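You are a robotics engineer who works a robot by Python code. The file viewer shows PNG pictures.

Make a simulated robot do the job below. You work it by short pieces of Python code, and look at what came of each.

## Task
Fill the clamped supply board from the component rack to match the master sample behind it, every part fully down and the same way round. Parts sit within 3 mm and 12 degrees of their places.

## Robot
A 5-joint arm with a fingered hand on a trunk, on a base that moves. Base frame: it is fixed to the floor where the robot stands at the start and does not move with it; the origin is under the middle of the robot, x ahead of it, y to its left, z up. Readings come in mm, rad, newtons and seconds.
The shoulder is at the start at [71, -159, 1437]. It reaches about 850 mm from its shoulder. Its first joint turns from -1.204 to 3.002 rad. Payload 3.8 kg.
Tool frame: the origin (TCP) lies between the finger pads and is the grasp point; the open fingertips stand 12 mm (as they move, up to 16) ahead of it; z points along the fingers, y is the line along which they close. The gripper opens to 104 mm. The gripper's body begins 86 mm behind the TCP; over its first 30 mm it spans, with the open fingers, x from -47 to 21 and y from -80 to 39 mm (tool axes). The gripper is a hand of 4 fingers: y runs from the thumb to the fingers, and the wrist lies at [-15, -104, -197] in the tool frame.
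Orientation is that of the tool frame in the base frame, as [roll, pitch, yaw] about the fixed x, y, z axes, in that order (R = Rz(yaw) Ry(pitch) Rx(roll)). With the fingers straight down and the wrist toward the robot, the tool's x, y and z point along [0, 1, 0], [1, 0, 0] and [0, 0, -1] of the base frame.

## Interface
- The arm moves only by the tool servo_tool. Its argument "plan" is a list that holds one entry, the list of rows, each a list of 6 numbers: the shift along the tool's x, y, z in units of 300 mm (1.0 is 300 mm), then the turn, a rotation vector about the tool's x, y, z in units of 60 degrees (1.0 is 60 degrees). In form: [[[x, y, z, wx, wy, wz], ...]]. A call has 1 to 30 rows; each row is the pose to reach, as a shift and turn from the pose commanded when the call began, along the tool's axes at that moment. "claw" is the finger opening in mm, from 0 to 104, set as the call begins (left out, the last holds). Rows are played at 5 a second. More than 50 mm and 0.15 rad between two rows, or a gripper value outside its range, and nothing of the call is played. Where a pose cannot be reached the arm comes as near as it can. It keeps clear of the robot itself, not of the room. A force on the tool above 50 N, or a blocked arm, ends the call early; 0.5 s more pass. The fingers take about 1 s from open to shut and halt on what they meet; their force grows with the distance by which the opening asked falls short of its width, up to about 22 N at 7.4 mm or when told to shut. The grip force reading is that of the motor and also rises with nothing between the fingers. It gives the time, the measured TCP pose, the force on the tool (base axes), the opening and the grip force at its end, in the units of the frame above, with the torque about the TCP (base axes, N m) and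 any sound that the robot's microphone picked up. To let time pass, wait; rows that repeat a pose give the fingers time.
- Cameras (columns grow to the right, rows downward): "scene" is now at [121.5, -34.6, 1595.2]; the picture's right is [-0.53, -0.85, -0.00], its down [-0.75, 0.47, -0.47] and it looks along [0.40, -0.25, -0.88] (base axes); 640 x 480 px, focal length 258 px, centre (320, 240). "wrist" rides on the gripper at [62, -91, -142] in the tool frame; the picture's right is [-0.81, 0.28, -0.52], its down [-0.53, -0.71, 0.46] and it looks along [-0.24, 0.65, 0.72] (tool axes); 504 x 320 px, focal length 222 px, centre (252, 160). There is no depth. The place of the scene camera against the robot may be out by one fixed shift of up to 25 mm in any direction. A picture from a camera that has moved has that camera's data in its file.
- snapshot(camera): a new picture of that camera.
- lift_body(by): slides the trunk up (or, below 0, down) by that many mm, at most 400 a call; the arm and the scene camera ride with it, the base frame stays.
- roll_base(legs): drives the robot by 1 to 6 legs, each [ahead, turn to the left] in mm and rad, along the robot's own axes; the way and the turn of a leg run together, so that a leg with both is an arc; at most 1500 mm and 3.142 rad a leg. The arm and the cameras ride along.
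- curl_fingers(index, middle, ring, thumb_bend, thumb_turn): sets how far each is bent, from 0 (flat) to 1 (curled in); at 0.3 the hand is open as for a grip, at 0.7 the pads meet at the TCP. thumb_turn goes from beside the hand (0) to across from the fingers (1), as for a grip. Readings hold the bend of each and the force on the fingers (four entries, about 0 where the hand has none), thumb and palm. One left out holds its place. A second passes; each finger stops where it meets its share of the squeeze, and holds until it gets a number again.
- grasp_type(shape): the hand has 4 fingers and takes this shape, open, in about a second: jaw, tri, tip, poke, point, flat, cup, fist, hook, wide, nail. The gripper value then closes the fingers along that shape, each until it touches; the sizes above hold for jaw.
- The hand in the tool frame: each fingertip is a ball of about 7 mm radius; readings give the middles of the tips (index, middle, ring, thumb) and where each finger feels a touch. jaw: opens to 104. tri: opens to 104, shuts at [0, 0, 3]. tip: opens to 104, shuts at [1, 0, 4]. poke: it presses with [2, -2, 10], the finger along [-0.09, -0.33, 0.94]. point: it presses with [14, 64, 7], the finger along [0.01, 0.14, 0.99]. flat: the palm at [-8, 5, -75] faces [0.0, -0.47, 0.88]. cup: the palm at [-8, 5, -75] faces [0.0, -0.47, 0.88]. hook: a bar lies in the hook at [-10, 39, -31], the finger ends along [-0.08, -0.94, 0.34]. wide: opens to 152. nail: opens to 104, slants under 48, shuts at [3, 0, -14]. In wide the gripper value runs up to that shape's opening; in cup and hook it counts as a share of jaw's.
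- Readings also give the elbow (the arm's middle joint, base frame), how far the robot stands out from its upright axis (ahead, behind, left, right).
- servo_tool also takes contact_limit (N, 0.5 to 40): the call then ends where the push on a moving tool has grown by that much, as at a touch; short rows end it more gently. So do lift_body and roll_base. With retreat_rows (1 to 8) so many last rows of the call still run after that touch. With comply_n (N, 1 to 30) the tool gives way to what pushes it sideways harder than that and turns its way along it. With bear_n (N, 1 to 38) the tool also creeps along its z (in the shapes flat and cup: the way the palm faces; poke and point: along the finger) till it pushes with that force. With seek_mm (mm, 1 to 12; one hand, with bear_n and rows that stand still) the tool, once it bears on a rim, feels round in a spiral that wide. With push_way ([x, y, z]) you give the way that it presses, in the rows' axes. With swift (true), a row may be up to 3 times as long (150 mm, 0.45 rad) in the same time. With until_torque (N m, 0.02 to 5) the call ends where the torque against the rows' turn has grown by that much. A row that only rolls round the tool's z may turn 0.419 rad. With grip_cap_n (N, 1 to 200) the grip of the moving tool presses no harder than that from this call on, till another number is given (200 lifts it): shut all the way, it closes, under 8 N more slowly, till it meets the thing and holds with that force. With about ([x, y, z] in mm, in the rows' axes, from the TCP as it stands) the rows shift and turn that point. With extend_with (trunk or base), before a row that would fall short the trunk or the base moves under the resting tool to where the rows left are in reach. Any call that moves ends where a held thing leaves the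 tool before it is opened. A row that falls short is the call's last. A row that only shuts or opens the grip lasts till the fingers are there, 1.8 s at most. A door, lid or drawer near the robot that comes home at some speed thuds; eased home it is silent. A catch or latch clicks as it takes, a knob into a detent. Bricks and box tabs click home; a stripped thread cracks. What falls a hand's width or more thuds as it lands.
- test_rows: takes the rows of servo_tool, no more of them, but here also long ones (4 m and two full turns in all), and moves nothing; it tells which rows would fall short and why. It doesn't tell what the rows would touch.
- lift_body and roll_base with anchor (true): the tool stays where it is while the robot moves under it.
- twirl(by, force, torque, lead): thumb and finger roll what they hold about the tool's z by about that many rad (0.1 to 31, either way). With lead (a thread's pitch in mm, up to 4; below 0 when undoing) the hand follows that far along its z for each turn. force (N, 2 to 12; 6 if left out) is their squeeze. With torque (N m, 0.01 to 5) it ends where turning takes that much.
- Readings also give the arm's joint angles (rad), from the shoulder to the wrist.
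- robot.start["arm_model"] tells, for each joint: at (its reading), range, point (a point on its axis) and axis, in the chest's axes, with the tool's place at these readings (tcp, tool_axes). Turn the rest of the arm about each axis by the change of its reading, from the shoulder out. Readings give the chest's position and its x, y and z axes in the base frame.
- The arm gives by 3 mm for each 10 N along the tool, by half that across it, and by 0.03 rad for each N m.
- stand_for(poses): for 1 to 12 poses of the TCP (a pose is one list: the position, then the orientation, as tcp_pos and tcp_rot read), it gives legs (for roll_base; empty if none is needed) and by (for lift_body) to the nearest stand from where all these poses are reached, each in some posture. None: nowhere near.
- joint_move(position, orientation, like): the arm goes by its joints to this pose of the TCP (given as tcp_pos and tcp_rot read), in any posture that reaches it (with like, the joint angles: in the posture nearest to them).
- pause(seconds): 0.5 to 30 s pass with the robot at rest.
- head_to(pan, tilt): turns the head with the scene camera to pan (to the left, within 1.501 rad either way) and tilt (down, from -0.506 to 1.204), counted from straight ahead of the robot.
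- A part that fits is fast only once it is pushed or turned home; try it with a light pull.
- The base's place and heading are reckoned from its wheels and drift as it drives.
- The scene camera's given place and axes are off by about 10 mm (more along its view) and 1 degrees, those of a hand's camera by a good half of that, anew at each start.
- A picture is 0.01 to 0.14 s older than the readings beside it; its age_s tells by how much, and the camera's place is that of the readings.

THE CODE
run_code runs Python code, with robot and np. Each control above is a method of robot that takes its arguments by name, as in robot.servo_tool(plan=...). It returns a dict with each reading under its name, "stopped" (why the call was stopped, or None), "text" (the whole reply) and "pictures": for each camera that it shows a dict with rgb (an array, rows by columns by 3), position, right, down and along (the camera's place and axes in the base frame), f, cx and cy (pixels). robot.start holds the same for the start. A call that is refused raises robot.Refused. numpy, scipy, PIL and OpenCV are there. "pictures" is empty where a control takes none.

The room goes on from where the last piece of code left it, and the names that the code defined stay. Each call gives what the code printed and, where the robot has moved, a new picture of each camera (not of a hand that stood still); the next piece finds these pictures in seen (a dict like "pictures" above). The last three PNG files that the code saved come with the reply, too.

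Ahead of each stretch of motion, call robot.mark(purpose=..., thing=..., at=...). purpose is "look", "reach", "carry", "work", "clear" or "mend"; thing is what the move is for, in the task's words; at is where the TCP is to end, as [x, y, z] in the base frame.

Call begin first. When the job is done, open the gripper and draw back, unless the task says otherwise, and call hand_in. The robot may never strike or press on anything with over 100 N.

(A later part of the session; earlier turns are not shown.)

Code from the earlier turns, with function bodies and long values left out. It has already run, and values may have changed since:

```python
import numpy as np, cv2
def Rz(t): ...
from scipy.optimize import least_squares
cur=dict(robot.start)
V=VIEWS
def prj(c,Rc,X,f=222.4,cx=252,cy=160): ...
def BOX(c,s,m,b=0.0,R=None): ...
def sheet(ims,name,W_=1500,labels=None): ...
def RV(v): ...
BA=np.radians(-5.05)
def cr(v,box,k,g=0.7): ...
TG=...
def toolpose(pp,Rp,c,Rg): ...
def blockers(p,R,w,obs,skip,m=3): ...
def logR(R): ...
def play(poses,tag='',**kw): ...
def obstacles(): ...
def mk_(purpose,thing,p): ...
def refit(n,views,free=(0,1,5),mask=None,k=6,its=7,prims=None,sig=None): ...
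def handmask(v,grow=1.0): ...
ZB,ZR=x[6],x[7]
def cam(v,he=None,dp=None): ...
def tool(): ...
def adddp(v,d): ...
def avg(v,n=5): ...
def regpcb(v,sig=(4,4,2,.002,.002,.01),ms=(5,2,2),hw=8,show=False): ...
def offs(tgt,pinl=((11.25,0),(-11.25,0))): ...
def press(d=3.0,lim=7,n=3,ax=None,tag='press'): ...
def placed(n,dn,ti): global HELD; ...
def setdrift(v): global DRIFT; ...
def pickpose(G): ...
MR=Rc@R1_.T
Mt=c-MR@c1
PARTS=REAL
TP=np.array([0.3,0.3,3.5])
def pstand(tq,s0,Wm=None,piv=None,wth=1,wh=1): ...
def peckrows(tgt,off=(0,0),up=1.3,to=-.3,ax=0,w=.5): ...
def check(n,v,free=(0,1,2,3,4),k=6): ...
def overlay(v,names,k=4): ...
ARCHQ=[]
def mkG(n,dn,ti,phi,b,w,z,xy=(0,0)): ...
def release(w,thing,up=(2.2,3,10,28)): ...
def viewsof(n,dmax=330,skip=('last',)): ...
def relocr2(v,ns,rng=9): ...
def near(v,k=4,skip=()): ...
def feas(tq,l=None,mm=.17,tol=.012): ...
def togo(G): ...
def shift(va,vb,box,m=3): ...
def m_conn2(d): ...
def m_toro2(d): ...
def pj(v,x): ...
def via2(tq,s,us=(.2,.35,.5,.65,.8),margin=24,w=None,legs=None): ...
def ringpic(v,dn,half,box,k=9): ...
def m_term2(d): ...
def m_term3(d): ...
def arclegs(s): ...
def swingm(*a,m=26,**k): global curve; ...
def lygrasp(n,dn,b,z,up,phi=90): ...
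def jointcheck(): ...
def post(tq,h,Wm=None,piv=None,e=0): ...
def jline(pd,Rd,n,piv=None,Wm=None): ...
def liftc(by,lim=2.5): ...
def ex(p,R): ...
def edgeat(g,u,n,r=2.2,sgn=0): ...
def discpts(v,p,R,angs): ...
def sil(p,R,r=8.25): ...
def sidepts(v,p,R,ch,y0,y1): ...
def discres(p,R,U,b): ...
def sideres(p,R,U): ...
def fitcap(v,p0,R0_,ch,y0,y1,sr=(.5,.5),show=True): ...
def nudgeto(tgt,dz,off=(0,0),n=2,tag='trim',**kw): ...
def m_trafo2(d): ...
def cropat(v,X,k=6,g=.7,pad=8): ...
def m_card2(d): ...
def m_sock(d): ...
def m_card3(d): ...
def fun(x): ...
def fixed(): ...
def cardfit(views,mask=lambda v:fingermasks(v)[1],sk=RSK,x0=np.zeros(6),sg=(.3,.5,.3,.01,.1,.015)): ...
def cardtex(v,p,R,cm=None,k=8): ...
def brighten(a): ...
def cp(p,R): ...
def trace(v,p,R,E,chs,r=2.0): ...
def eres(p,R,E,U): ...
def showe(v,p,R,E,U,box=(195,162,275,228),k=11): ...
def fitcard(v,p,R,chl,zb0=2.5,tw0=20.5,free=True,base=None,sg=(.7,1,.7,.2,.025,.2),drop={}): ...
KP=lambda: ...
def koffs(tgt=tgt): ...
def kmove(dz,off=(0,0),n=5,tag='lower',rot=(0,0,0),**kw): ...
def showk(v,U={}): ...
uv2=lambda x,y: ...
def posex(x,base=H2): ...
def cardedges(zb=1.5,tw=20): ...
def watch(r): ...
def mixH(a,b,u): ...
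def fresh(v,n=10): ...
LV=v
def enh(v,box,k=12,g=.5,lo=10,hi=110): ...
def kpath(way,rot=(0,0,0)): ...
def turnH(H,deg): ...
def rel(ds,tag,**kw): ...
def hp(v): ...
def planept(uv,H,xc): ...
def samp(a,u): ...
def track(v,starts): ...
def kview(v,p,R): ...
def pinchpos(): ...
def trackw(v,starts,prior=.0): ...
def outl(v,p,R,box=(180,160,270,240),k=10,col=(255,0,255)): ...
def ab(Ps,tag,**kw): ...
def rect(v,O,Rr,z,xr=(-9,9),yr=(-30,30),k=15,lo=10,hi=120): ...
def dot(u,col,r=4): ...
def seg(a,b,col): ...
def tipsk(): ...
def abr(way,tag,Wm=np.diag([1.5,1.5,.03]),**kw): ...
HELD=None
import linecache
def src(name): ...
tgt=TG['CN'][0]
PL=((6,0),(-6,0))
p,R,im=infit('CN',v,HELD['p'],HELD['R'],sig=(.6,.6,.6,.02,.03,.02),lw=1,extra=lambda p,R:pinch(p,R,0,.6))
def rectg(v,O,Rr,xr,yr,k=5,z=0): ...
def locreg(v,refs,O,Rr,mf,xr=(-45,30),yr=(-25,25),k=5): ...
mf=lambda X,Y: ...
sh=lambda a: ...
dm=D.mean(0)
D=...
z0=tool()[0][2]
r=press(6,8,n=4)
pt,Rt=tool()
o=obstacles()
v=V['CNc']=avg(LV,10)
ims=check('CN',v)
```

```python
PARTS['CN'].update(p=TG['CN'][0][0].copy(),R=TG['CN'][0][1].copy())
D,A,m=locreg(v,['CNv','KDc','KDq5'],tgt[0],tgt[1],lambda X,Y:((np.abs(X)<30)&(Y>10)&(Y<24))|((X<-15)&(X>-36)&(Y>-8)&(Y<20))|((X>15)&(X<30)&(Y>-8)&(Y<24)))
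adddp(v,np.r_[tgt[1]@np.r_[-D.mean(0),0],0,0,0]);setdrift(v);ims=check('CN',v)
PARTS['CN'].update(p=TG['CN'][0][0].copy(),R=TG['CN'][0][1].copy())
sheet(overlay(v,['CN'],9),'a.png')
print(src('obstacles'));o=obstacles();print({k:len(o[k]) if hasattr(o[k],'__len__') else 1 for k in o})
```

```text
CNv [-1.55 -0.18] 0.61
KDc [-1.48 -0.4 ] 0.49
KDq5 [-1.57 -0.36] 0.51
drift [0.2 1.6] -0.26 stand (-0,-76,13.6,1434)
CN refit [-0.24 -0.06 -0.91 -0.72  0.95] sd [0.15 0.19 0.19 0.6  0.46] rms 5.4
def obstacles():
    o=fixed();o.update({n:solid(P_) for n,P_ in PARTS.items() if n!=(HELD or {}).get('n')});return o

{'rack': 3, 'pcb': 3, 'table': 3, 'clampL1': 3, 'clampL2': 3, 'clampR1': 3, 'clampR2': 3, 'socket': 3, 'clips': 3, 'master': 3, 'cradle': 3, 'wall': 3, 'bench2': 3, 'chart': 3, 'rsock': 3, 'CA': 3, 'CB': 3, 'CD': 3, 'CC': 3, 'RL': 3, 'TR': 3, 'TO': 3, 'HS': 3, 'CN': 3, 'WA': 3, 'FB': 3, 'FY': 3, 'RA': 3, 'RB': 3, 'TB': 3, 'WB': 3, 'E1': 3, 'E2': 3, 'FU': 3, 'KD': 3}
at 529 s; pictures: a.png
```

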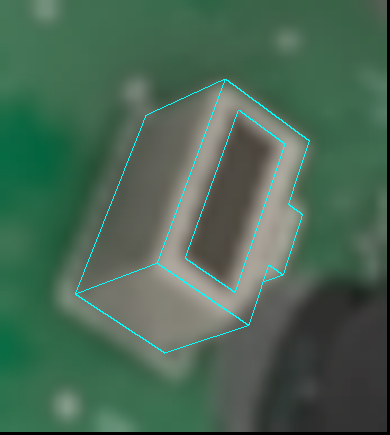

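```python
ks=sorted([k for k in linecache.cache if k.startswith('code')],key=lambda s:int(s[4:]) if s[4:].isdigit() else 0)
for n in('E1','E2','WB','WA'):print(n,PARTS[n]['d'].round(1))
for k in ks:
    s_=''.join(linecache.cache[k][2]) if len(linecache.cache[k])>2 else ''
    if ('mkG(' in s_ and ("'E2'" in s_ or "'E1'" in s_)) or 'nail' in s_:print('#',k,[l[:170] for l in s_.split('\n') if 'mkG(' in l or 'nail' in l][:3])
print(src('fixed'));print(viewsof('FU'));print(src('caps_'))
```

```text
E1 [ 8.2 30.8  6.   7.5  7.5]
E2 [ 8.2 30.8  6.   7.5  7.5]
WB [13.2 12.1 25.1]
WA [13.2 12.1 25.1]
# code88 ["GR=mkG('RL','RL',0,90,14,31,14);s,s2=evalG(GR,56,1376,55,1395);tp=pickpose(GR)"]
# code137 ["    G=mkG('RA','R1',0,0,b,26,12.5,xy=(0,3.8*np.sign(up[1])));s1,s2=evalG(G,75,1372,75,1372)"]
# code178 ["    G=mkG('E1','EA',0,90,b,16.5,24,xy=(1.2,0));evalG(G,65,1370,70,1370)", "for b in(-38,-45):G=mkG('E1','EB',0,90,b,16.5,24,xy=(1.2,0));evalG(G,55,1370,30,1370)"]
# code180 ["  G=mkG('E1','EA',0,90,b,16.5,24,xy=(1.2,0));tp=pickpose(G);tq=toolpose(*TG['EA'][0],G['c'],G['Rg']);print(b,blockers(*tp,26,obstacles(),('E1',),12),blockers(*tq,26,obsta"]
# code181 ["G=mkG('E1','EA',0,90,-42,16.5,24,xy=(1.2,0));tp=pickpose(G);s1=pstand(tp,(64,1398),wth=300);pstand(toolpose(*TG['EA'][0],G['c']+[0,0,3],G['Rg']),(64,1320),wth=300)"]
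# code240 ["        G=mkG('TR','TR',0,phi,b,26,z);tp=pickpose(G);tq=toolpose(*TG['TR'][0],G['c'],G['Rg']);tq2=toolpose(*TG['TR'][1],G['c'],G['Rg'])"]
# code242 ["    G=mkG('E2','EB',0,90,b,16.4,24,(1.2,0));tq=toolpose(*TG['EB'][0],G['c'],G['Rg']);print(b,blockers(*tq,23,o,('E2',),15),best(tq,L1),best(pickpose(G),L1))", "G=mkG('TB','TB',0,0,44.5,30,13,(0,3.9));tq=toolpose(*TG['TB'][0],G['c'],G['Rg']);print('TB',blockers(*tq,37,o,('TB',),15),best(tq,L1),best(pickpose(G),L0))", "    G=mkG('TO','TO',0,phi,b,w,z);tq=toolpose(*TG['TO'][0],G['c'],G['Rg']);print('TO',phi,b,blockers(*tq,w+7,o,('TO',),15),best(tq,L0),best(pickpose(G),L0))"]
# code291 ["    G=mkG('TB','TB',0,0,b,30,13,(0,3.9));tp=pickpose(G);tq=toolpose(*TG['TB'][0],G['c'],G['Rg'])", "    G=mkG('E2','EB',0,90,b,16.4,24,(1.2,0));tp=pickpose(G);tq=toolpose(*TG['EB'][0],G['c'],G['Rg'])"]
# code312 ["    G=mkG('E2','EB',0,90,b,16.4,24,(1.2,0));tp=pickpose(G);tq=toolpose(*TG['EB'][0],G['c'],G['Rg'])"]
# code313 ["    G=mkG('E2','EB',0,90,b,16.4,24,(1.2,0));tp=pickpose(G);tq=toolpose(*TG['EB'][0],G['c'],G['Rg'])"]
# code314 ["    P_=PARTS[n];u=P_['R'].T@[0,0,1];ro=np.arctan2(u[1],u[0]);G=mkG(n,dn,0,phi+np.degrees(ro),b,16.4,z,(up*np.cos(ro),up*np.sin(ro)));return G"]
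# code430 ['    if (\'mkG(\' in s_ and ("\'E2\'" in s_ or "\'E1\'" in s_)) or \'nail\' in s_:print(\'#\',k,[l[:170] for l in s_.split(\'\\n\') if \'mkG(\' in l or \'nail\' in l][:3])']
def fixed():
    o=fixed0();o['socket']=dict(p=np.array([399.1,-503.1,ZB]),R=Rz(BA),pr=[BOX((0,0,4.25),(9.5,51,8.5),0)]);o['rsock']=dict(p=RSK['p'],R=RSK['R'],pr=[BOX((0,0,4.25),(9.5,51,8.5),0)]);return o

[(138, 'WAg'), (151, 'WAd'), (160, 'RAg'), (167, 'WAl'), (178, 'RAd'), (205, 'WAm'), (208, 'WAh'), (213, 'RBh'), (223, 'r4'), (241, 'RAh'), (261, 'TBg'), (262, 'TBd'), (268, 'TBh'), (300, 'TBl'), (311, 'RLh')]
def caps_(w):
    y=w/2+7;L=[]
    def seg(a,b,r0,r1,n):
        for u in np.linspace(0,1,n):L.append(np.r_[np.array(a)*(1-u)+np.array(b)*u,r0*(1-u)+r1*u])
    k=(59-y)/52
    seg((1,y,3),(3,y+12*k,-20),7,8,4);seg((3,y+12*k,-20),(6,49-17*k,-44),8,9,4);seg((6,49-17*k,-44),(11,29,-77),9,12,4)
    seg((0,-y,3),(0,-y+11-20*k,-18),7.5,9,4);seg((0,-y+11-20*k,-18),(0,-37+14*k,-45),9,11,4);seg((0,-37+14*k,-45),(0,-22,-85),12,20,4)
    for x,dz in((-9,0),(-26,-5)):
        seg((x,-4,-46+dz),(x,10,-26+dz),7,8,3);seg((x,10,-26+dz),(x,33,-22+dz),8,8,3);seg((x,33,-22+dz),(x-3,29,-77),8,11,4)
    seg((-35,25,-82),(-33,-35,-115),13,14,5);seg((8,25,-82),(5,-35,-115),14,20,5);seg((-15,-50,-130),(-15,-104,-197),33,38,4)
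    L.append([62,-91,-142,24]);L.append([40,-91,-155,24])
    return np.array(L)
at 529 s; pictures: none, as the robot has not moved
```

```python
tf=TG['FU'][0];L=[]
for k,v_ in V.items():
    if v_['rgb'].shape[1]!=504 or k=='last':continue
    try:c,Rc=cam(v_)
    except Exception:continue
    u=prj(c,Rc,tf[0]);d=tf[0]-c
    if 30<u[0]<470 and 25<u[1]<295 and d@v_['along']>0:
        try:hm=handmask(v_,12)[int(u[1]),int(u[0])]
        except Exception:hm=1
        if not hm:dl=tf[1].T@d;L.append((round(float(d@v_['along'])),k,int(np.degrees(np.arctan2(dl[0],-dl[2]))),int(np.degrees(np.arctan2(dl[1],-dl[2]))),u.round().astype(int).tolist()))
L.sort();print(L[:30])
def around(v_,X,h=28,k=8,hi=170):
    u=prj(*cam(v_),X).round().astype(int);bx=(max(u[0]-h-8,0),max(u[1]-h,0),min(u[0]+h+8,504),min(u[1]+h,320));return enh(v_,bx,k=k,g=.8,hi=hi).copy(),bx
ims=[]
for d_,k,a,b,u in L[:14:2][:6]:
    im,bx=around(V[k],tf[0],k=7);cv2.putText(im,k,(5,20),0,.7,(255,255,0),2);ims.append(im)
sheet(ims,'a.png')
sheet([around(V[k],PARTS['FU']['p'],h=34,k=7,hi=230)[0] for k in('WAg','RAg','WAm','r4')],'b.png')
print(fixed()['clips'],fixed()['cradle'])
```

```text
[(126, 'TBs', 41, -44, [197, 166]), (127, 'TOs', 5, -9, [149, 288]), (128, 'TBp', 38, -42, [186, 167]), (128, 'TBp0', 38, -39, [176, 161]), (133, 'TOp', 4, -8, [146, 290]), (134, 'TBc', 34, -38, [165, 165]), (141, 'TOp0', 3, -8, [146, 290]), (147, 'TOc', 3, -9, [140, 288]), (149, 'TBv', 25, -26, [108, 159]), (150, 'CCp', -16, 28, [70, 92]), (161, 'RLp', 21, 26, [184, 203]), (176, 'CCc', -16, 25, [69, 122]), (179, 'CCp0', -15, 25, [69, 117]), (182, 'WAp', 34, 41, [208, 159]), (194, 'WAc', 28, 37, [195, 163]), (205, 'b1', 0, -33, [157, 220]), (241, 'KDp10', 42, -58, [298, 255]), (242, 'KDp6', 42, -57, [296, 256]), (242, 'KDp8',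 42, -57, [296, 253]), (242, 'KDp9', 41, -57, [295, 253]), (243, 'KDp3', 41, -57, [295, 256]), (243, 'KDp7', 42, -57, [297, 254]), (243, 'KDq3', 38, -55, [287, 261]), (245, 'KDp2', 41, -57, [293, 254]), (245, 'KDp4', 41, -57, [296, 256]), (245, 'KDp5', 41, -57, [297, 257]), (245, 'KDq', 38, -53, [278, 259]), (246, 'KDq2', 38, -54, [279, 260]), (247, 'KDp1', 40, -56, [289, 256]), (256, 'E2s', -38, -49, [207, 165])]
{'p': array([ 390.  , -604.  ,  800.01]), 'R': array([[ 1.  ,  0.09,  0.  ],
       [-0.09,  1.  ,  0.  ],
       [ 0.  ,  0.  ,  1.  ]]), 'pr': [{'t': 'b', 'c': array([0., 0., 0.]), 's': array([ 7.5, 19. , 12. ]), 'm': 0, 'b': 0.0, 'R': None}]} {'p': array([ 431. , -210. ,  826.1]), 'R': array([[ 1.  ,  0.09,  0.  ],
       [-0.09,  1.  ,  0.  ],
       [ 0.  ,  0.  ,  1.  ]]), 'pr': [{'t': 'b', 'c': array([ 0. , 15. ,  1.5]), 's': array([6.  , 3.25, 1.5 ]), 'm': 0, 'b': 0.0, 'R': None}, {'t': 'b', 'c': array([ 0.  , 20.5 ,  5.25]), 's': array([4.  , 0.8 , 5.25]), 'm': 1, 'b': 0.0, 'R': None}, {'t': 'b', 'c': array([ 6.  , 15.  ,  4.75]), 's': array([0.6 , 3.25, 4.75]), 'm': 0, 'b': 0.0, 'R': None}, {'t': 'b', 'c': array([ 7.12, 15.  , 11.44]), 's': array([0.6 , 3.25, 2.25]), 'm': 0, 'b': 0.0, 'R': array([[ 0.87,  0.  ,  0.5 ],
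       [ 0.  ,  1.  ,  0.  ],
       [-0.5 ,  0.  ,  0.87]])}, {'t': 'b', 'c': array([-6.  , 15.  ,  4.75]), 's': array([0.6 , 3.25, 4.75]), 'm': 0, 'b': 0.0, 'R': None}, {'t': 'b', 'c': array([-7.12, 15.  , 11.44]), 's': array([0.6 , 3.25, 2.25]), 'm': 0, 'b': 0.0, 'R': array([[ 0.87,  0.  , -0.5 ],
       [ 0.  ,  1.  ,  0.  ],
       [ 0.5 ,  0.  ,  0.87]])}, {'t': 'b', 'c': array([  0. , -15. ,   1.5]), 's': array([6.  , 3.25, 1.5 ]), 'm': 0, 'b': 0.0, 'R': None}, {'t': 'b', 'c': array([  0.  , -20.5 ,   5.25]), 's': array([4.  , 0.8 , 5.25]), 'm': 1, 'b': 0.0, 'R': None}, {'t': 'b', 'c': array([  6.  , -15.  ,   4.75]), 's': array([0.6 , 3.25, 4.75]), 'm': 0, 'b': 0.0, 'R': None}, {'t': 'b', 'c': array([  7.12, -15.  ,  11.44]), 's': array([0.6 , 3.25, 2.25]), 'm': 0, 'b': 0.0, 'R': array([[ 0.87,  0.  ,  0.5 ],
       [ 0.  ,  1.  ,  0.  ],
       [-0.5 ,  0.  ,  0.87]])}, {'t': 'b', 'c': array([ -6.  , -15.  ,   4.75]), 's': array([0.6 , 3.25, 4.75]), 'm': 0, 'b': 0.0, 'R': None}, {'t': 'b', 'c': array([ -7.12, -15.  ,  11.44]), 's': array([0.6 , 3.25, 2.25]), 'm': 0, 'b': 0.0, 'R': array([[ 0.87,  0.  , -0.5 ],
       [ 0.  ,  1.  ,  0.  ],
       [ 0.5 ,  0.  ,  0.87]])}]}
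at 529 s; pictures: a.png, b.png
```

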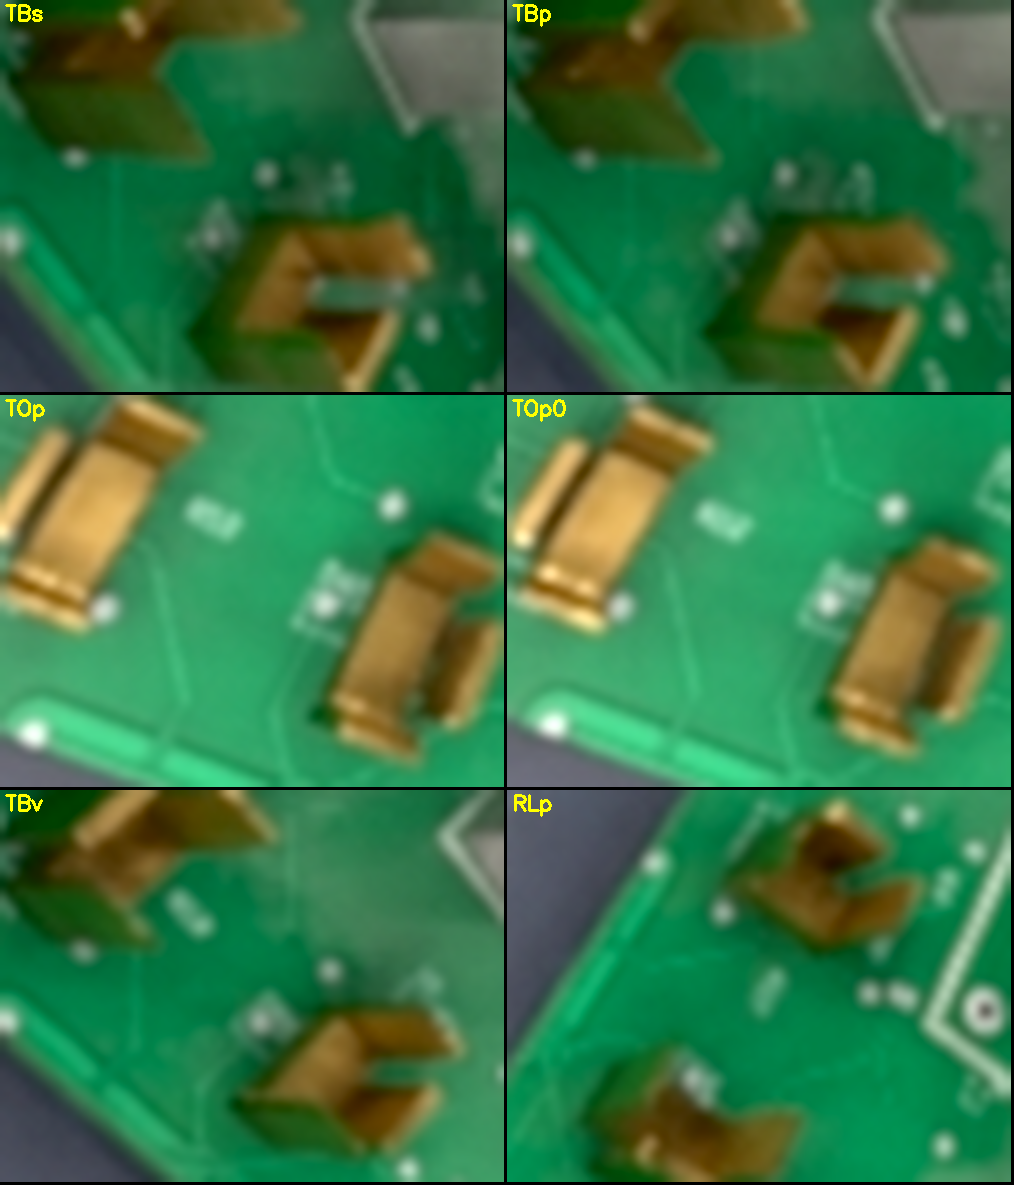

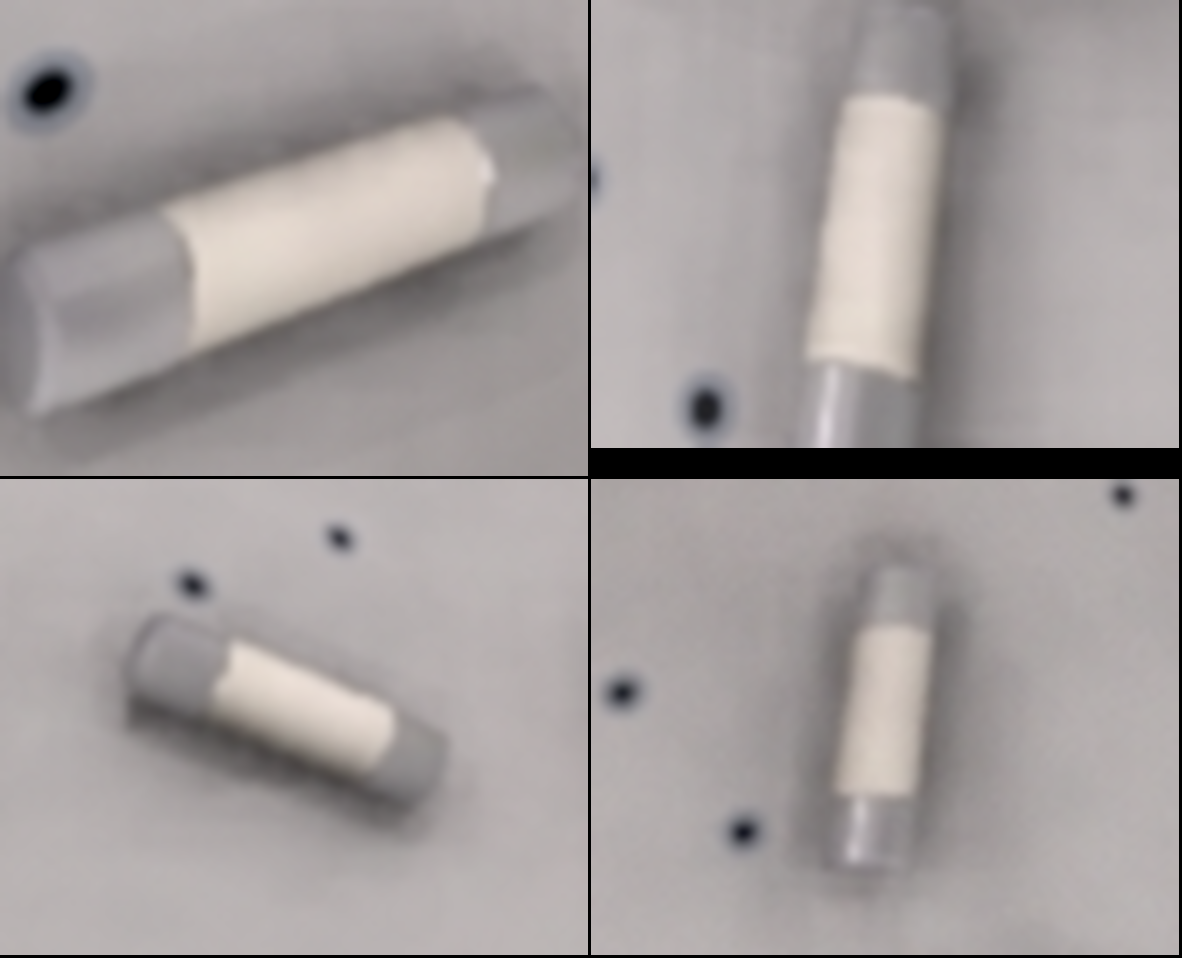

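```python
CPR=fixed()['cradle']['pr']
def wire(v,p,R,prs,bx,k,col=(0,255,255),hi=170):
    im=enh(v,bx,k=k,g=.8,hi=hi).copy();c,Rc=cam(v)
    for b in prs:
        Q=b['R'] if b['R'] is not None else np.eye(3);S=np.array([[i,j,l] for i in(-1,1) for j in(-1,1) for l in(-1,1)]);X=((S*b['s'])@Q.T+b['c'])@R.T+p;U=((prj(c,Rc,X)-bx[:2])*k).astype(int)
        for i in range(8):
            for j in range(i):
                if np.abs(S[i]-S[j]).sum()==2:cv2.line(im,U[i].tolist(),U[j].tolist(),col,1)
    return im
def bxof(v,X,h=34,w=48):
    u=prj(*cam(v),X).round().astype(int);return (max(u[0]-w,0),max(u[1]-h,0),min(u[0]+w,504),min(u[1]+h,320))
pc=np.array([390.3,-602.5,ZB]);Rc_=Rz(BA)
sheet([wire(V[k],pc,Rc_,CPR,bxof(V[k],pc+[0,0,7],h),9) for k,h in(('TOp',32),('TBs',44),('RLp',38))],'a.png')
```

```text
at 529 s; pictures: none, as the robot has not moved
```

View /workdir/runs/start0/a.png

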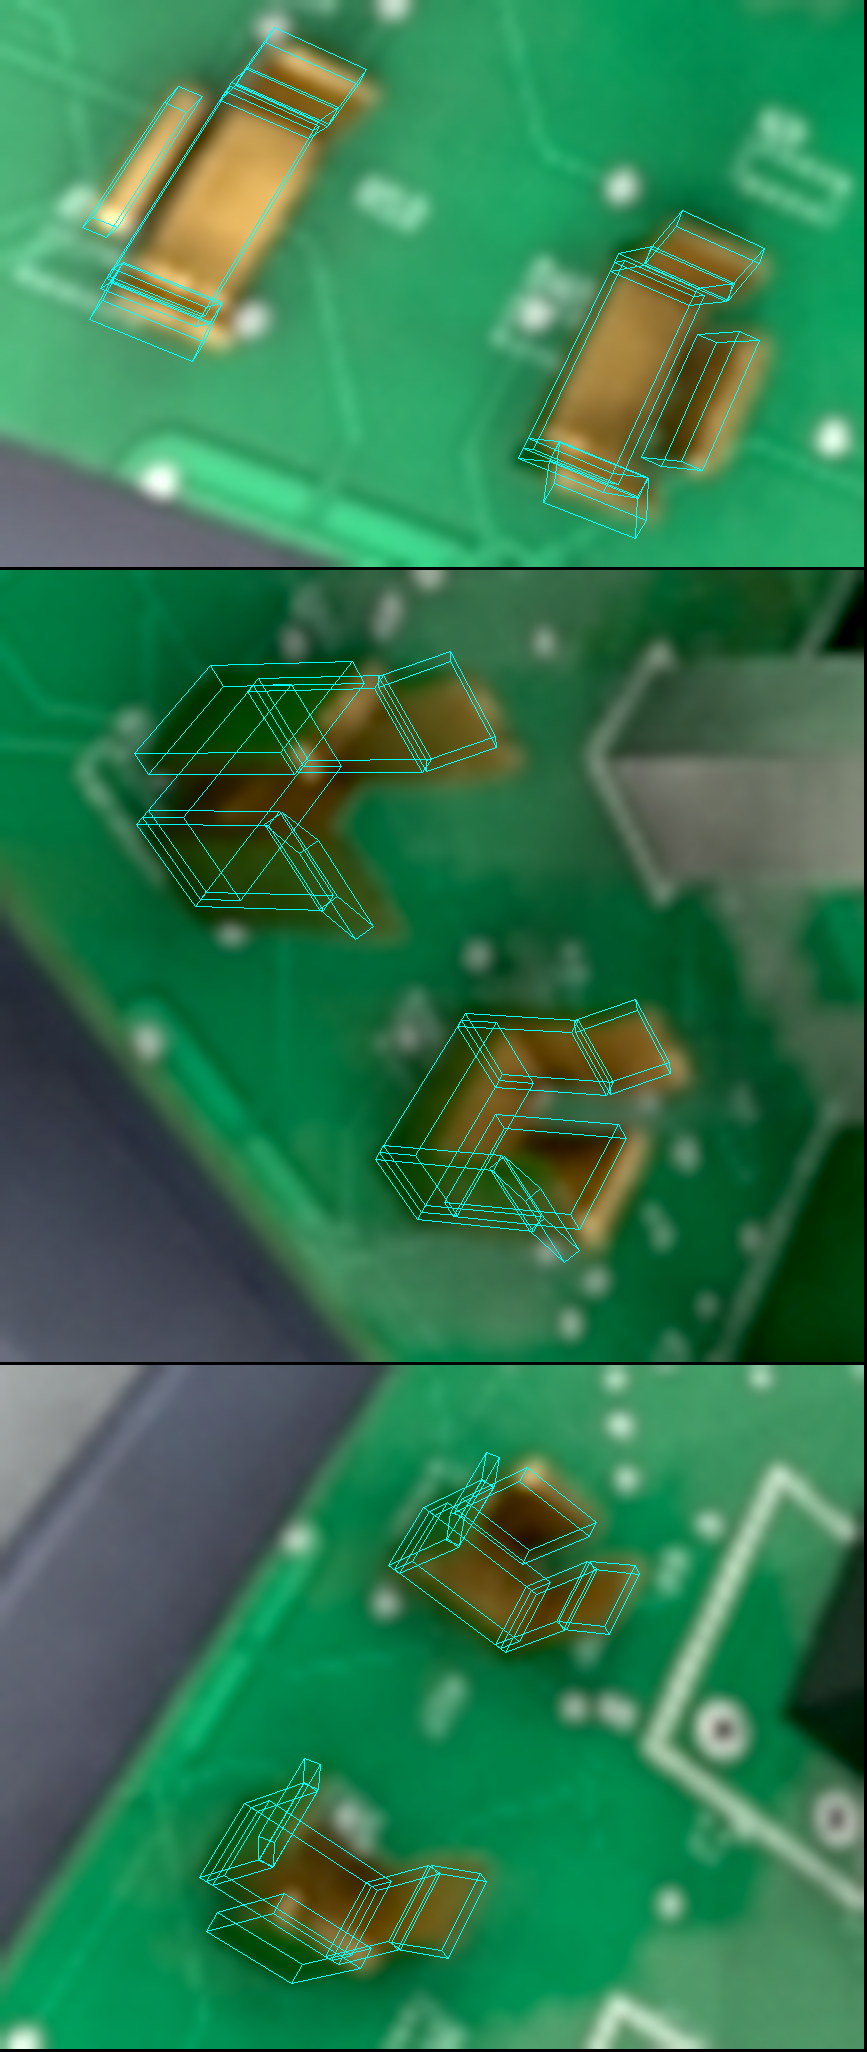

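```python
B_={k:bxof(V[k],pc+[0,0,7],h) for k,h in(('TOp',32),('TBs',44),('RLp',38))};Y0={'TOp':0,'TBs':570,'RLp':1365}
# ('f',sx,sy,inner/outer) flare corner; ('s',sx,sy) end-stop top corner
LM=[('TOp',('f',1,1,1),(275,45)),('TOp',('f',1,1,-1),(378,95)),('TOp',('f',-1,1,1),(120,305)),('TOp',('f',-1,1,-1),(232,345)),('TOp',('f',1,-1,-1),(690,222)),('TOp',('f',1,-1,1),(775,262)),('TOp',('f',-1,-1,-1),(562,488)),('TOp',('f',-1,-1,1),(658,520)),
('TOp',('s',1,1),(190,92)),('TOp',('s',-1,1),(103,224)),('TOp',('s',1,-1),(767,342)),('TOp',('s',-1,-1),(710,470)),
('TBs',('f',1,1,1),(466,672)),('TBs',('f',1,1,-1),(522,762)),('TBs',('f',-1,1,-1),(405,938)),('TBs',('f',1,-1,-1),(657,1003)),('TBs',('f',1,-1,1),(690,1082)),('TBs',('s',1,-1),(642,1136)),('TBs',('s',-1,-1),(592,1243)),('TBs',('s',1,1),(370,672)),('TBs',('s',-1,1),(308,768)),
('RLp',('s',-1,1),(535,1463)),('RLp',('s',1,1),(598,1518)),('RLp',('f',1,1,1),(640,1572)),('RLp',('f',1,-1,-1),(488,1874)),('RLp',('s',-1,-1),(287,1905)),('RLp',('s',1,-1),(368,1962))]
def f(x):
    a,hf,yc,wy,ys,ws,hs=x[2:9];r=[]
    for k,l,u in LM:
        X=[l[1]*a,l[2]*(yc+l[3]*wy),hf] if l[0]=='f' else [l[1]*ws,l[2]*ys,hs]
        r+=list(prj(*cam(V[k]),np.r_[x[:2],ZB]+Rc_@X)-(np.array(u)-[0,Y0[k]])/9-B_[k][:2])
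    return r
o_=least_squares(f,[390.3,-602.5,7.5,14,15,3.3,20.5,4,11],loss='soft_l1',f_scale=.5);print(o_.x.round(2),np.sqrt(np.mean(np.square(o_.fun))).round(2))
CL=o_.x
# master's fuse height, from oblique views
def mview(v):
    c,Rc=cam(v);return c,Rc
tm=lambda X:MR.T@(np.array(X,float)-Mt)
L=[]
for k,v_ in V.items():
    if v_['rgb'].shape[1]!=504 or k=='last':continue
    c,Rc=cam(v_);X=tm([390,-603,808]);u=prj(c,Rc,X);d=X-c
    if 20<u[0]<484 and 15<u[1]<305 and d@v_['along']>0 and not handmask(v_,8)[int(u[1]),int(u[0])]:
        dl=Rc_.T@MR@d;L.append((round(float(d@v_['along'])),k,int(np.degrees(np.arctan2(dl[0],-dl[2]))),int(np.degrees(np.arctan2(dl[1],-dl[2]))),u.round().astype(int).tolist()))
L.sort();print(L[:25])
```

```text
[ 390.24 -603.02    7.63   15.14   14.65    3.44   20.94    3.98   11.73] 0.5
[(286, 'HSp', 34, 20, [189, 31]), (300, 'HSp0', 28, 19, [192, 43]), (305, 'CDp', 34, -11, [256, 74]), (307, 'm1', 6, -26, [214, 167]), (308, 'CDp0', 34, -11, [255, 76]), (310, 'CDc', 33, -11, [251, 79]), (316, 'TOp', 40, 11, [229, 17]), (319, 'HSc', 29, 22, [191, 61]), (320, 'TOc', 38, 9, [227, 19]), (320, 'TOp0', 39, 10, [229, 21]), (326, 'E1p', 36, -33, [114, 127]), (327, 'CCp', 35, 33, [339, 222]), (328, 'TOv', 27, -14, [183, 102]), (337, 'CCc', 29, 32, [334, 222]), (344, 'RLp', 45, 28, [375, 275]), (345, 'CCp0', 29, 31, [321, 230]), (349, 'FBc', 57, -39, [292, 74]), (349, 'FBp', 55, -38, [284, 69]), (350, 'E1c', 33, -31, [133, 140]), (356, 'WBp', 38, 22, [244, 59]), (358, 'RBp', 41, 20, [271, 71]), (361, 'WBp0', 29, 21, [255, 60]), (369, 'WBc', 35, 23, [250, 71]), (371, 'E1p0', 27, -28, [136, 160]), (371, 'TRp', 42, -11, [331, 69])]
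at 529 s; pictures: none, as the robot has not moved
```

```python
def clipprims(x=CL,fl=3.5):
    a,hf,yc,wy,ys,ws,hs=x[2:9];out=[]
    for sy in(1,-1):
        out+=[BOX((0,sy*yc,fl/2),(12,2*wy,fl),0),BOX((0,sy*ys,hs/2),(2*ws,1.6,hs),0)]
        for sx in(1,-1):
            out.append(BOX((sx*5.9,sy*yc,5.5),(1,2*wy,11),0));b=BOX((sx*(5.9+a)/2,sy*yc,(11+hf)/2),(1,2*wy,np.hypot(a-5.9,hf-11)),0);b['R']=RV([0,sx*np.arctan2(a-5.9,hf-11),0]);out.append(b)
    return out
pc=np.r_[CL[:2],ZB]
def mwire(v,zs=(8.5,),k=13):
    X0=tm(pc+[0,0,8]);bx=bxof(v,X0,15,25);im=enh(v,bx,k=k,g=.8,hi=220).copy();c,Rc=cam(v)
    # shift so that the master's relay top agrees
    def pl(X,col):cv2.polylines(im,[((prj(c,Rc,np.array([tm(pc+Rc_@x) for x in X]))-bx[:2])*k).astype(np.int32)],False,col,1)
    for z in zs:
        for y in(-10.5,10.5):pl([[5*np.cos(t),y,z+5*np.sin(t)] for t in np.linspace(0,2*np.pi,20)],(255,0,255))
    for sy in(1,-1):
        for sx in(1,-1):pl([[sx*7.6,sy*11.2,15.1],[sx*7.6,sy*18.1,15.1]],(0,255,255))
        pl([[-6.4,sy*11.2,11],[-6.4,sy*11.2,0],[-6.4,sy*18.1,0],[-6.4,sy*18.1,11]],(0,255,255))
    return im
sheet([mwire(V[k]) for k in('HSp','CDp','CCp','RLp','FBp','E1p')],'a.png')
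```

```text
at 529 s; pictures: a.png
```

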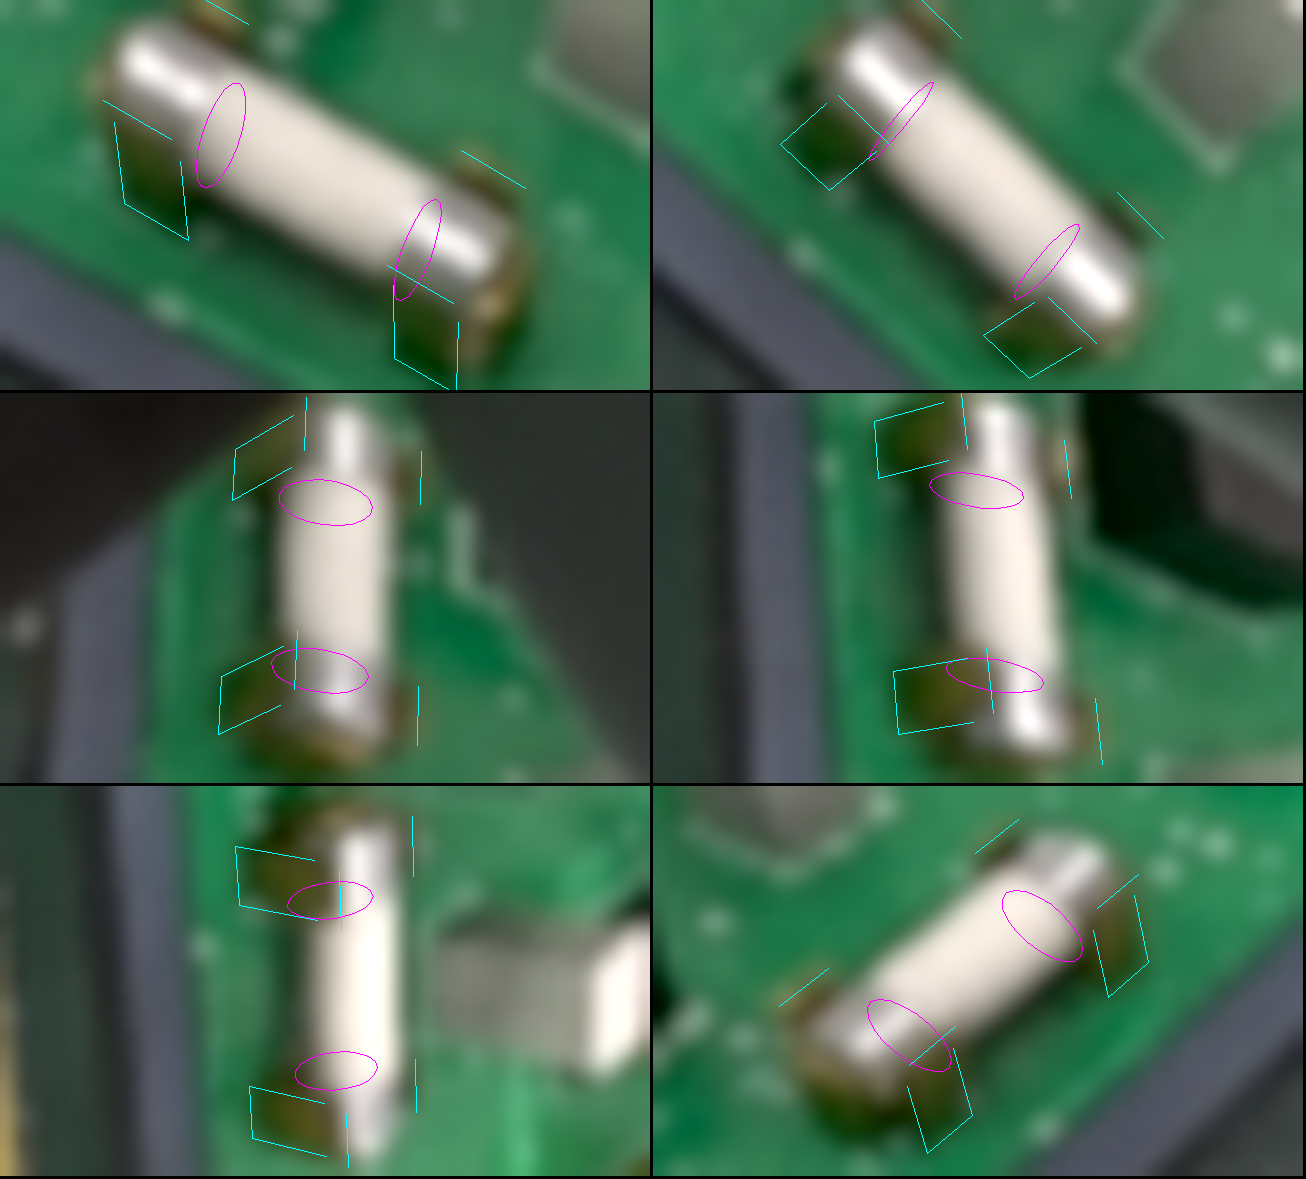

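View /workdir/runs/start0/a.png

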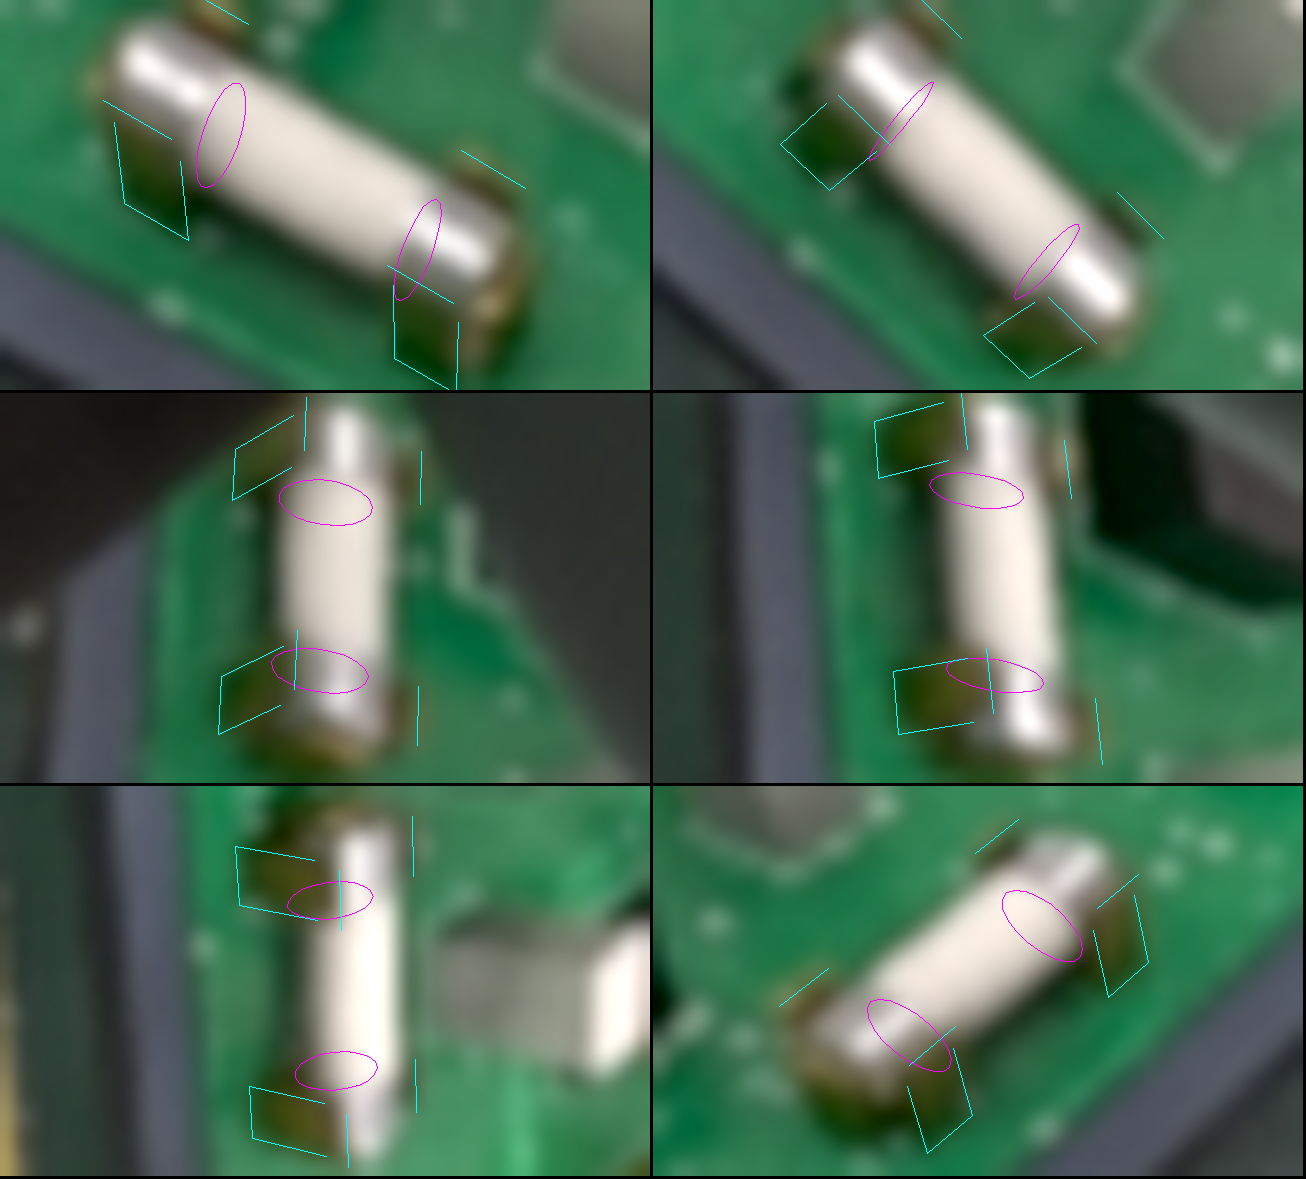

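```python
fixed1=fixed
def fixed():
    o=fixed1();o['clips']=dict(p=pc.copy(),R=Rc_.copy(),pr=clipprims(fl=5.4));return o
TG['FU']=[(pc+[0,0,10.6],Rc_.copy()),(pc+[0,0,10.6],Rc_@Rz(np.pi))]
p,R,ims=refit('FU',[V[k] for k in('WAg','RAg','WAm','TBd','TBh')],free=(0,1,5),k=4);print(p,R[:,1])
o=obstacles()
for phi in(0,180):
  for b in(-10,-5,0,5,10,15):
    G=mkG('FU','FU',0,phi,b,10,2.8);tp=pickpose(G)
    if tp[1][:,1]@[0,1,0]<0 and 0:continue
    A=feas(tp,None,.1)
    if not len(A[0]):continue
    print('phi,b',phi,b,blockers(*tp,22,o,('FU','rack'),14));pstand(tp,(68,1434),wh=100)
    for ti in(0,1):
        tq=toolpose(*TG['FU'][ti],G['c'],G['Rg'])
        if len(feas(tq,None,.1)[0]):print('  ti',ti,blockers(*tq,18,o,('FU',),14),end=' ');pstand((tq[0]+[0,0,3],tq[1]),(27,1434),wh=100)
```

```text
FU refit [0.13 0.46 0.53] sd [0.03 0.03 0.11] rms 4.9
[460.35 -92.56 831.12] [0.78 0.63 0.  ]
phi,b 0 -10 {}
stand (-0,-76,82.5,1434) [-0.86  0.61  1.77 -1.37  2.78] [-0.  0. -0.]
  ti 0 {'pcb': 6, 'clips': 6, 'RL': 9, 'WA': 4} stand (-0,-76,35.4,1404) [-0.68  0.83  0.41  0.75  1.46] [-0.8 -0.3 -0.5]
  ti 1 {'pcb': 6, 'clips': 6, 'RL': 5, 'WA': 4} stand (-0,-76,-0.8,1354) [ 0.7   0.51  0.38 -1.67  2.81] [-1.9 -2.   1.7]
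phi,b 0 -5 {}
stand (-0,-76,73.9,1434) [-0.69  0.59  1.76 -1.48  2.51] [ 0.  0. -0.]
  ti 0 {'pcb': 6, 'clips': 6, 'RL': 8, 'WA': 5} stand (-0,-76,36.2,1422) [-0.64  0.8   0.39  0.67  1.38] [-0.3 -0.1 -0.2]
  ti 1 {'pcb': 6, 'clips': 6, 'RL': 5, 'WA': 3} stand (-0,-76,-3.8,1340) [ 0.75  0.49  0.38 -1.71  2.73] [-2.6 -2.3  2. ]
phi,b 0 0 {}
stand (-0,-76,69.0,1434) [-0.56  0.55  1.74 -1.57  2.31] [ 0.  0. -0.]
  ti 0 {'pcb': 6, 'clips': 6, 'RL': 7, 'WA': 6} stand (-0,-76,32.1,1434) [-0.66  0.83  0.61  0.44  1.3 ] [-0. -0. -0.]
phi,b 0 5 {}
stand (-0,-76,66.1,1434) [-0.47  0.52  1.7  -1.65  2.17] [-0. -0.  0.]
  ti 0 {'pcb': 6, 'clips': 6, 'RL': 7, 'WA': 7} stand (-0,-76,27.4,1434) [-0.68  0.87  0.83  0.21  1.22] [-0. -0. -0.]
phi,b 0 10 {}
stand (-0,-76,64.2,1434) [-0.38  0.5   1.65 -1.71  2.05] [-0. -0.  0.]
  ti 0 {'pcb': 6, 'clips': 6, 'RL': 6, 'WA': 8} stand (-0,-76,24.0,1434) [-0.65  0.87  0.96  0.04  1.12] [0. 0. 0.]
phi,b 0 15 {}
stand (-0,-76,63.2,1434) [-0.31  0.49  1.59 -1.77  1.95] [-0. -0.  0.]
  ti 0 {'pcb': 6, 'clips': 6, 'RL': 4, 'WA': 9} stand (-0,-76,20.6,1434) [-0.6   0.86  1.05 -0.11  0.98] [0. 0. 0.]
phi,b 180 5 {}
stand (-0,-76,116.0,1436) [-1.05  0.45  0.56  1.16  0.22] [0. 0. 0.]
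  ti 1 {'pcb': 6, 'clips': 6, 'RL': 7, 'WA': 7} stand (-0,-76,27.4,1434) [-0.68  0.87  0.83  0.21  1.22] [-0. -0. -0.]
phi,b 180 10 {}
stand (-0,-76,108.2,1449) [-1.05  0.51  0.72  1.02  0.13] [0.1 0.3 0.2]
  ti 1 {'pcb': 6, 'clips': 6, 'RL': 6, 'WA': 8} stand (-0,-76,24.0,1434) [-0.65  0.87  0.96  0.04  1.12] [0. 0. 0.]
phi,b 180 15 {}
stand (-0,-76,99.6,1455) [-1.05  0.59  0.89  0.88  0.03] [0.3 0.3 0.1]
  ti 1 {'pcb': 6, 'clips': 6, 'RL': 4, 'WA': 9} stand (-0,-76,20.6,1434) [-0.6   0.86  1.05 -0.11  0.98] [0. 0. 0.]
at 529 s; pictures: none, as the robot has not moved
```

```python
PARTS['FU'].update(p=p,R=R)
G=mkG('FU','FU',0,0,3,10,2.8);tp=pickpose(G);s=pstand(tp,(67,1434),wh=100);print(tp,TP)
swingm(tp[0]+[0,0,34],tp[1],s,claw=22,dry=True,m=26);print(np.array(ARCHQ)[::8]);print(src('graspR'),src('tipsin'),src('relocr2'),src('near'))
```

```text
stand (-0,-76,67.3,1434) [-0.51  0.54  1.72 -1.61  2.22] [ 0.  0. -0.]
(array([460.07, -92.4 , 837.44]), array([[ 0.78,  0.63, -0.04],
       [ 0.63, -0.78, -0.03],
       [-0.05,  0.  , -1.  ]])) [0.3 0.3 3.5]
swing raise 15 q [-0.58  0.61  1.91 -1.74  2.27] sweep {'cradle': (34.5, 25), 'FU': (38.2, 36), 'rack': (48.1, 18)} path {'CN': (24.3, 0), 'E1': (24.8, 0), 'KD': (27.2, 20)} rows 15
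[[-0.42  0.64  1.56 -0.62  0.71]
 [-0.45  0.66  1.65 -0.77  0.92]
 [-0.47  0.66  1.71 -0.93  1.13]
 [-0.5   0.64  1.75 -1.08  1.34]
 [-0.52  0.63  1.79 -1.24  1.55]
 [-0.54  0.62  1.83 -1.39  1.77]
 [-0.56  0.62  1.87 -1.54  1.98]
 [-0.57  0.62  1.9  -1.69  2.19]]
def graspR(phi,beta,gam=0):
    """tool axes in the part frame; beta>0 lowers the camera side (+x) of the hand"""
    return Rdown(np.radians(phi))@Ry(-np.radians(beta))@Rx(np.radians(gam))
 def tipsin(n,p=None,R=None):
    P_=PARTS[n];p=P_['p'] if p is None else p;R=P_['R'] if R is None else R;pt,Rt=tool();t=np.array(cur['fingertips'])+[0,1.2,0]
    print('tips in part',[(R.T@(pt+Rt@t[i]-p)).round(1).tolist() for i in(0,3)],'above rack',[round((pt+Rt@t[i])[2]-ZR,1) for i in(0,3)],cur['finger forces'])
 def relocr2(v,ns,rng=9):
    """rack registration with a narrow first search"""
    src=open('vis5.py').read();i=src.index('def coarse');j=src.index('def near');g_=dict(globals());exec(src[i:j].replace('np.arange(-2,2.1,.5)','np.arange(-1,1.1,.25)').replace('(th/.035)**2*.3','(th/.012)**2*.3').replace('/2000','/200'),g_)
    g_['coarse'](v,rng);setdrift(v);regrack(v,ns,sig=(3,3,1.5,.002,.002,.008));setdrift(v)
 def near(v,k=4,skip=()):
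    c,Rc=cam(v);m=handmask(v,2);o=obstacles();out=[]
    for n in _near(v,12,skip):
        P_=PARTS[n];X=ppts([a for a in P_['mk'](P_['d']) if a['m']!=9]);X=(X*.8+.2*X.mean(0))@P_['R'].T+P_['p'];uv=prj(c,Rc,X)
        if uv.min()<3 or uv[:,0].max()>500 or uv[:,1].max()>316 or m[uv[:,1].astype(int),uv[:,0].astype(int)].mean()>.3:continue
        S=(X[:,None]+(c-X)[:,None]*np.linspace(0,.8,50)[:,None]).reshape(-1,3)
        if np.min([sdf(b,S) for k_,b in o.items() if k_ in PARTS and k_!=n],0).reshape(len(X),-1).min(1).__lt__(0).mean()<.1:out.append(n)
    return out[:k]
at 529 s; pictures: none, as the robot has not moved
```

```python
mk_('reach','fuse',tp[0])
swingm(tp[0]+[0,0,34],tp[1],s,claw=22,m=26)
v=V['FUh']=avg(LV,8);print(near(v));relocr2(v,near(v))
sheet(overlay(v,['FU'],8),'a.png');print(togo(G));jointcheck()
```

```text
swing raise 15 q [-0.58  0.61  1.91 -1.74  2.27] sweep {'cradle': (34.5, 25), 'FU': (38.2, 36), 'rack': (48.1, 18)} path {'CN': (24.3, 0), 'E1': (24.8, 0), 'KD': (27.2, 20)} rows 15
nudge ['0/5', '5/4', '0/4']
[swing] t 532.1 rows 15 stop None tcp [ 258.7 -456.   885.7] err [ 0.2  0.4 -0.5] [ 0.1 -0.3  0.1] F [1.0, 0.6, 0.2] w 21.3 g 0.1 h 1433.9 {"joints allow a turn about the tool's z of": [0.0, 0.0]}
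turn 53.8 None stand (0,-77,66.7,1434) wanted 67.3
[]
coarse 13.5 [ 2.5 -0.5] -0.2
drift [0.8 3.2] 0.42 stand (2,-75,66.5,1434)
reg [-0.37 -0.79 -0.52] [ 0.32 -0.17  3.27] rms 22.5 {'h1a': [-0.1, -0.1], 'h1b': [-0.0, -0.1], 'h5a': [-0.0, -0.1], 'h5b': [-0.0, -0.0], 'h6a': [0.0, 0.1], 'h6b': [-0.0, 0.0], 'h7a': [0.0, -0.0], 'h7b': [-0.0, -0.0], 'h9a': [0.1, 0.2], 'h9b': [0.1, 0.2], 'h9c': [0.1, 0.2], 'hAa': [-0.1, -0.1], 'hAb': [-0.0, -0.0], 'hAc': [-0.0, -0.1]}
drift [0.5 0.9] 0.61 stand (2,-77,66.7,1434)
[ -1.82   5.58 -48.14]
[-0.58  0.6   1.91 -1.74  2.27] fk-tool [-0.4 -1.5 -0.9] [ 0.   0.1 -0.1] [0.5, -78.4, 1434.1] [-887.0, 53.0] (array([-0.58,  0.6 ,  1.91, -1.74,  2.27]), -0.0026882679645888283)
at 535 s; pictures: scene, wrist, a.png
```

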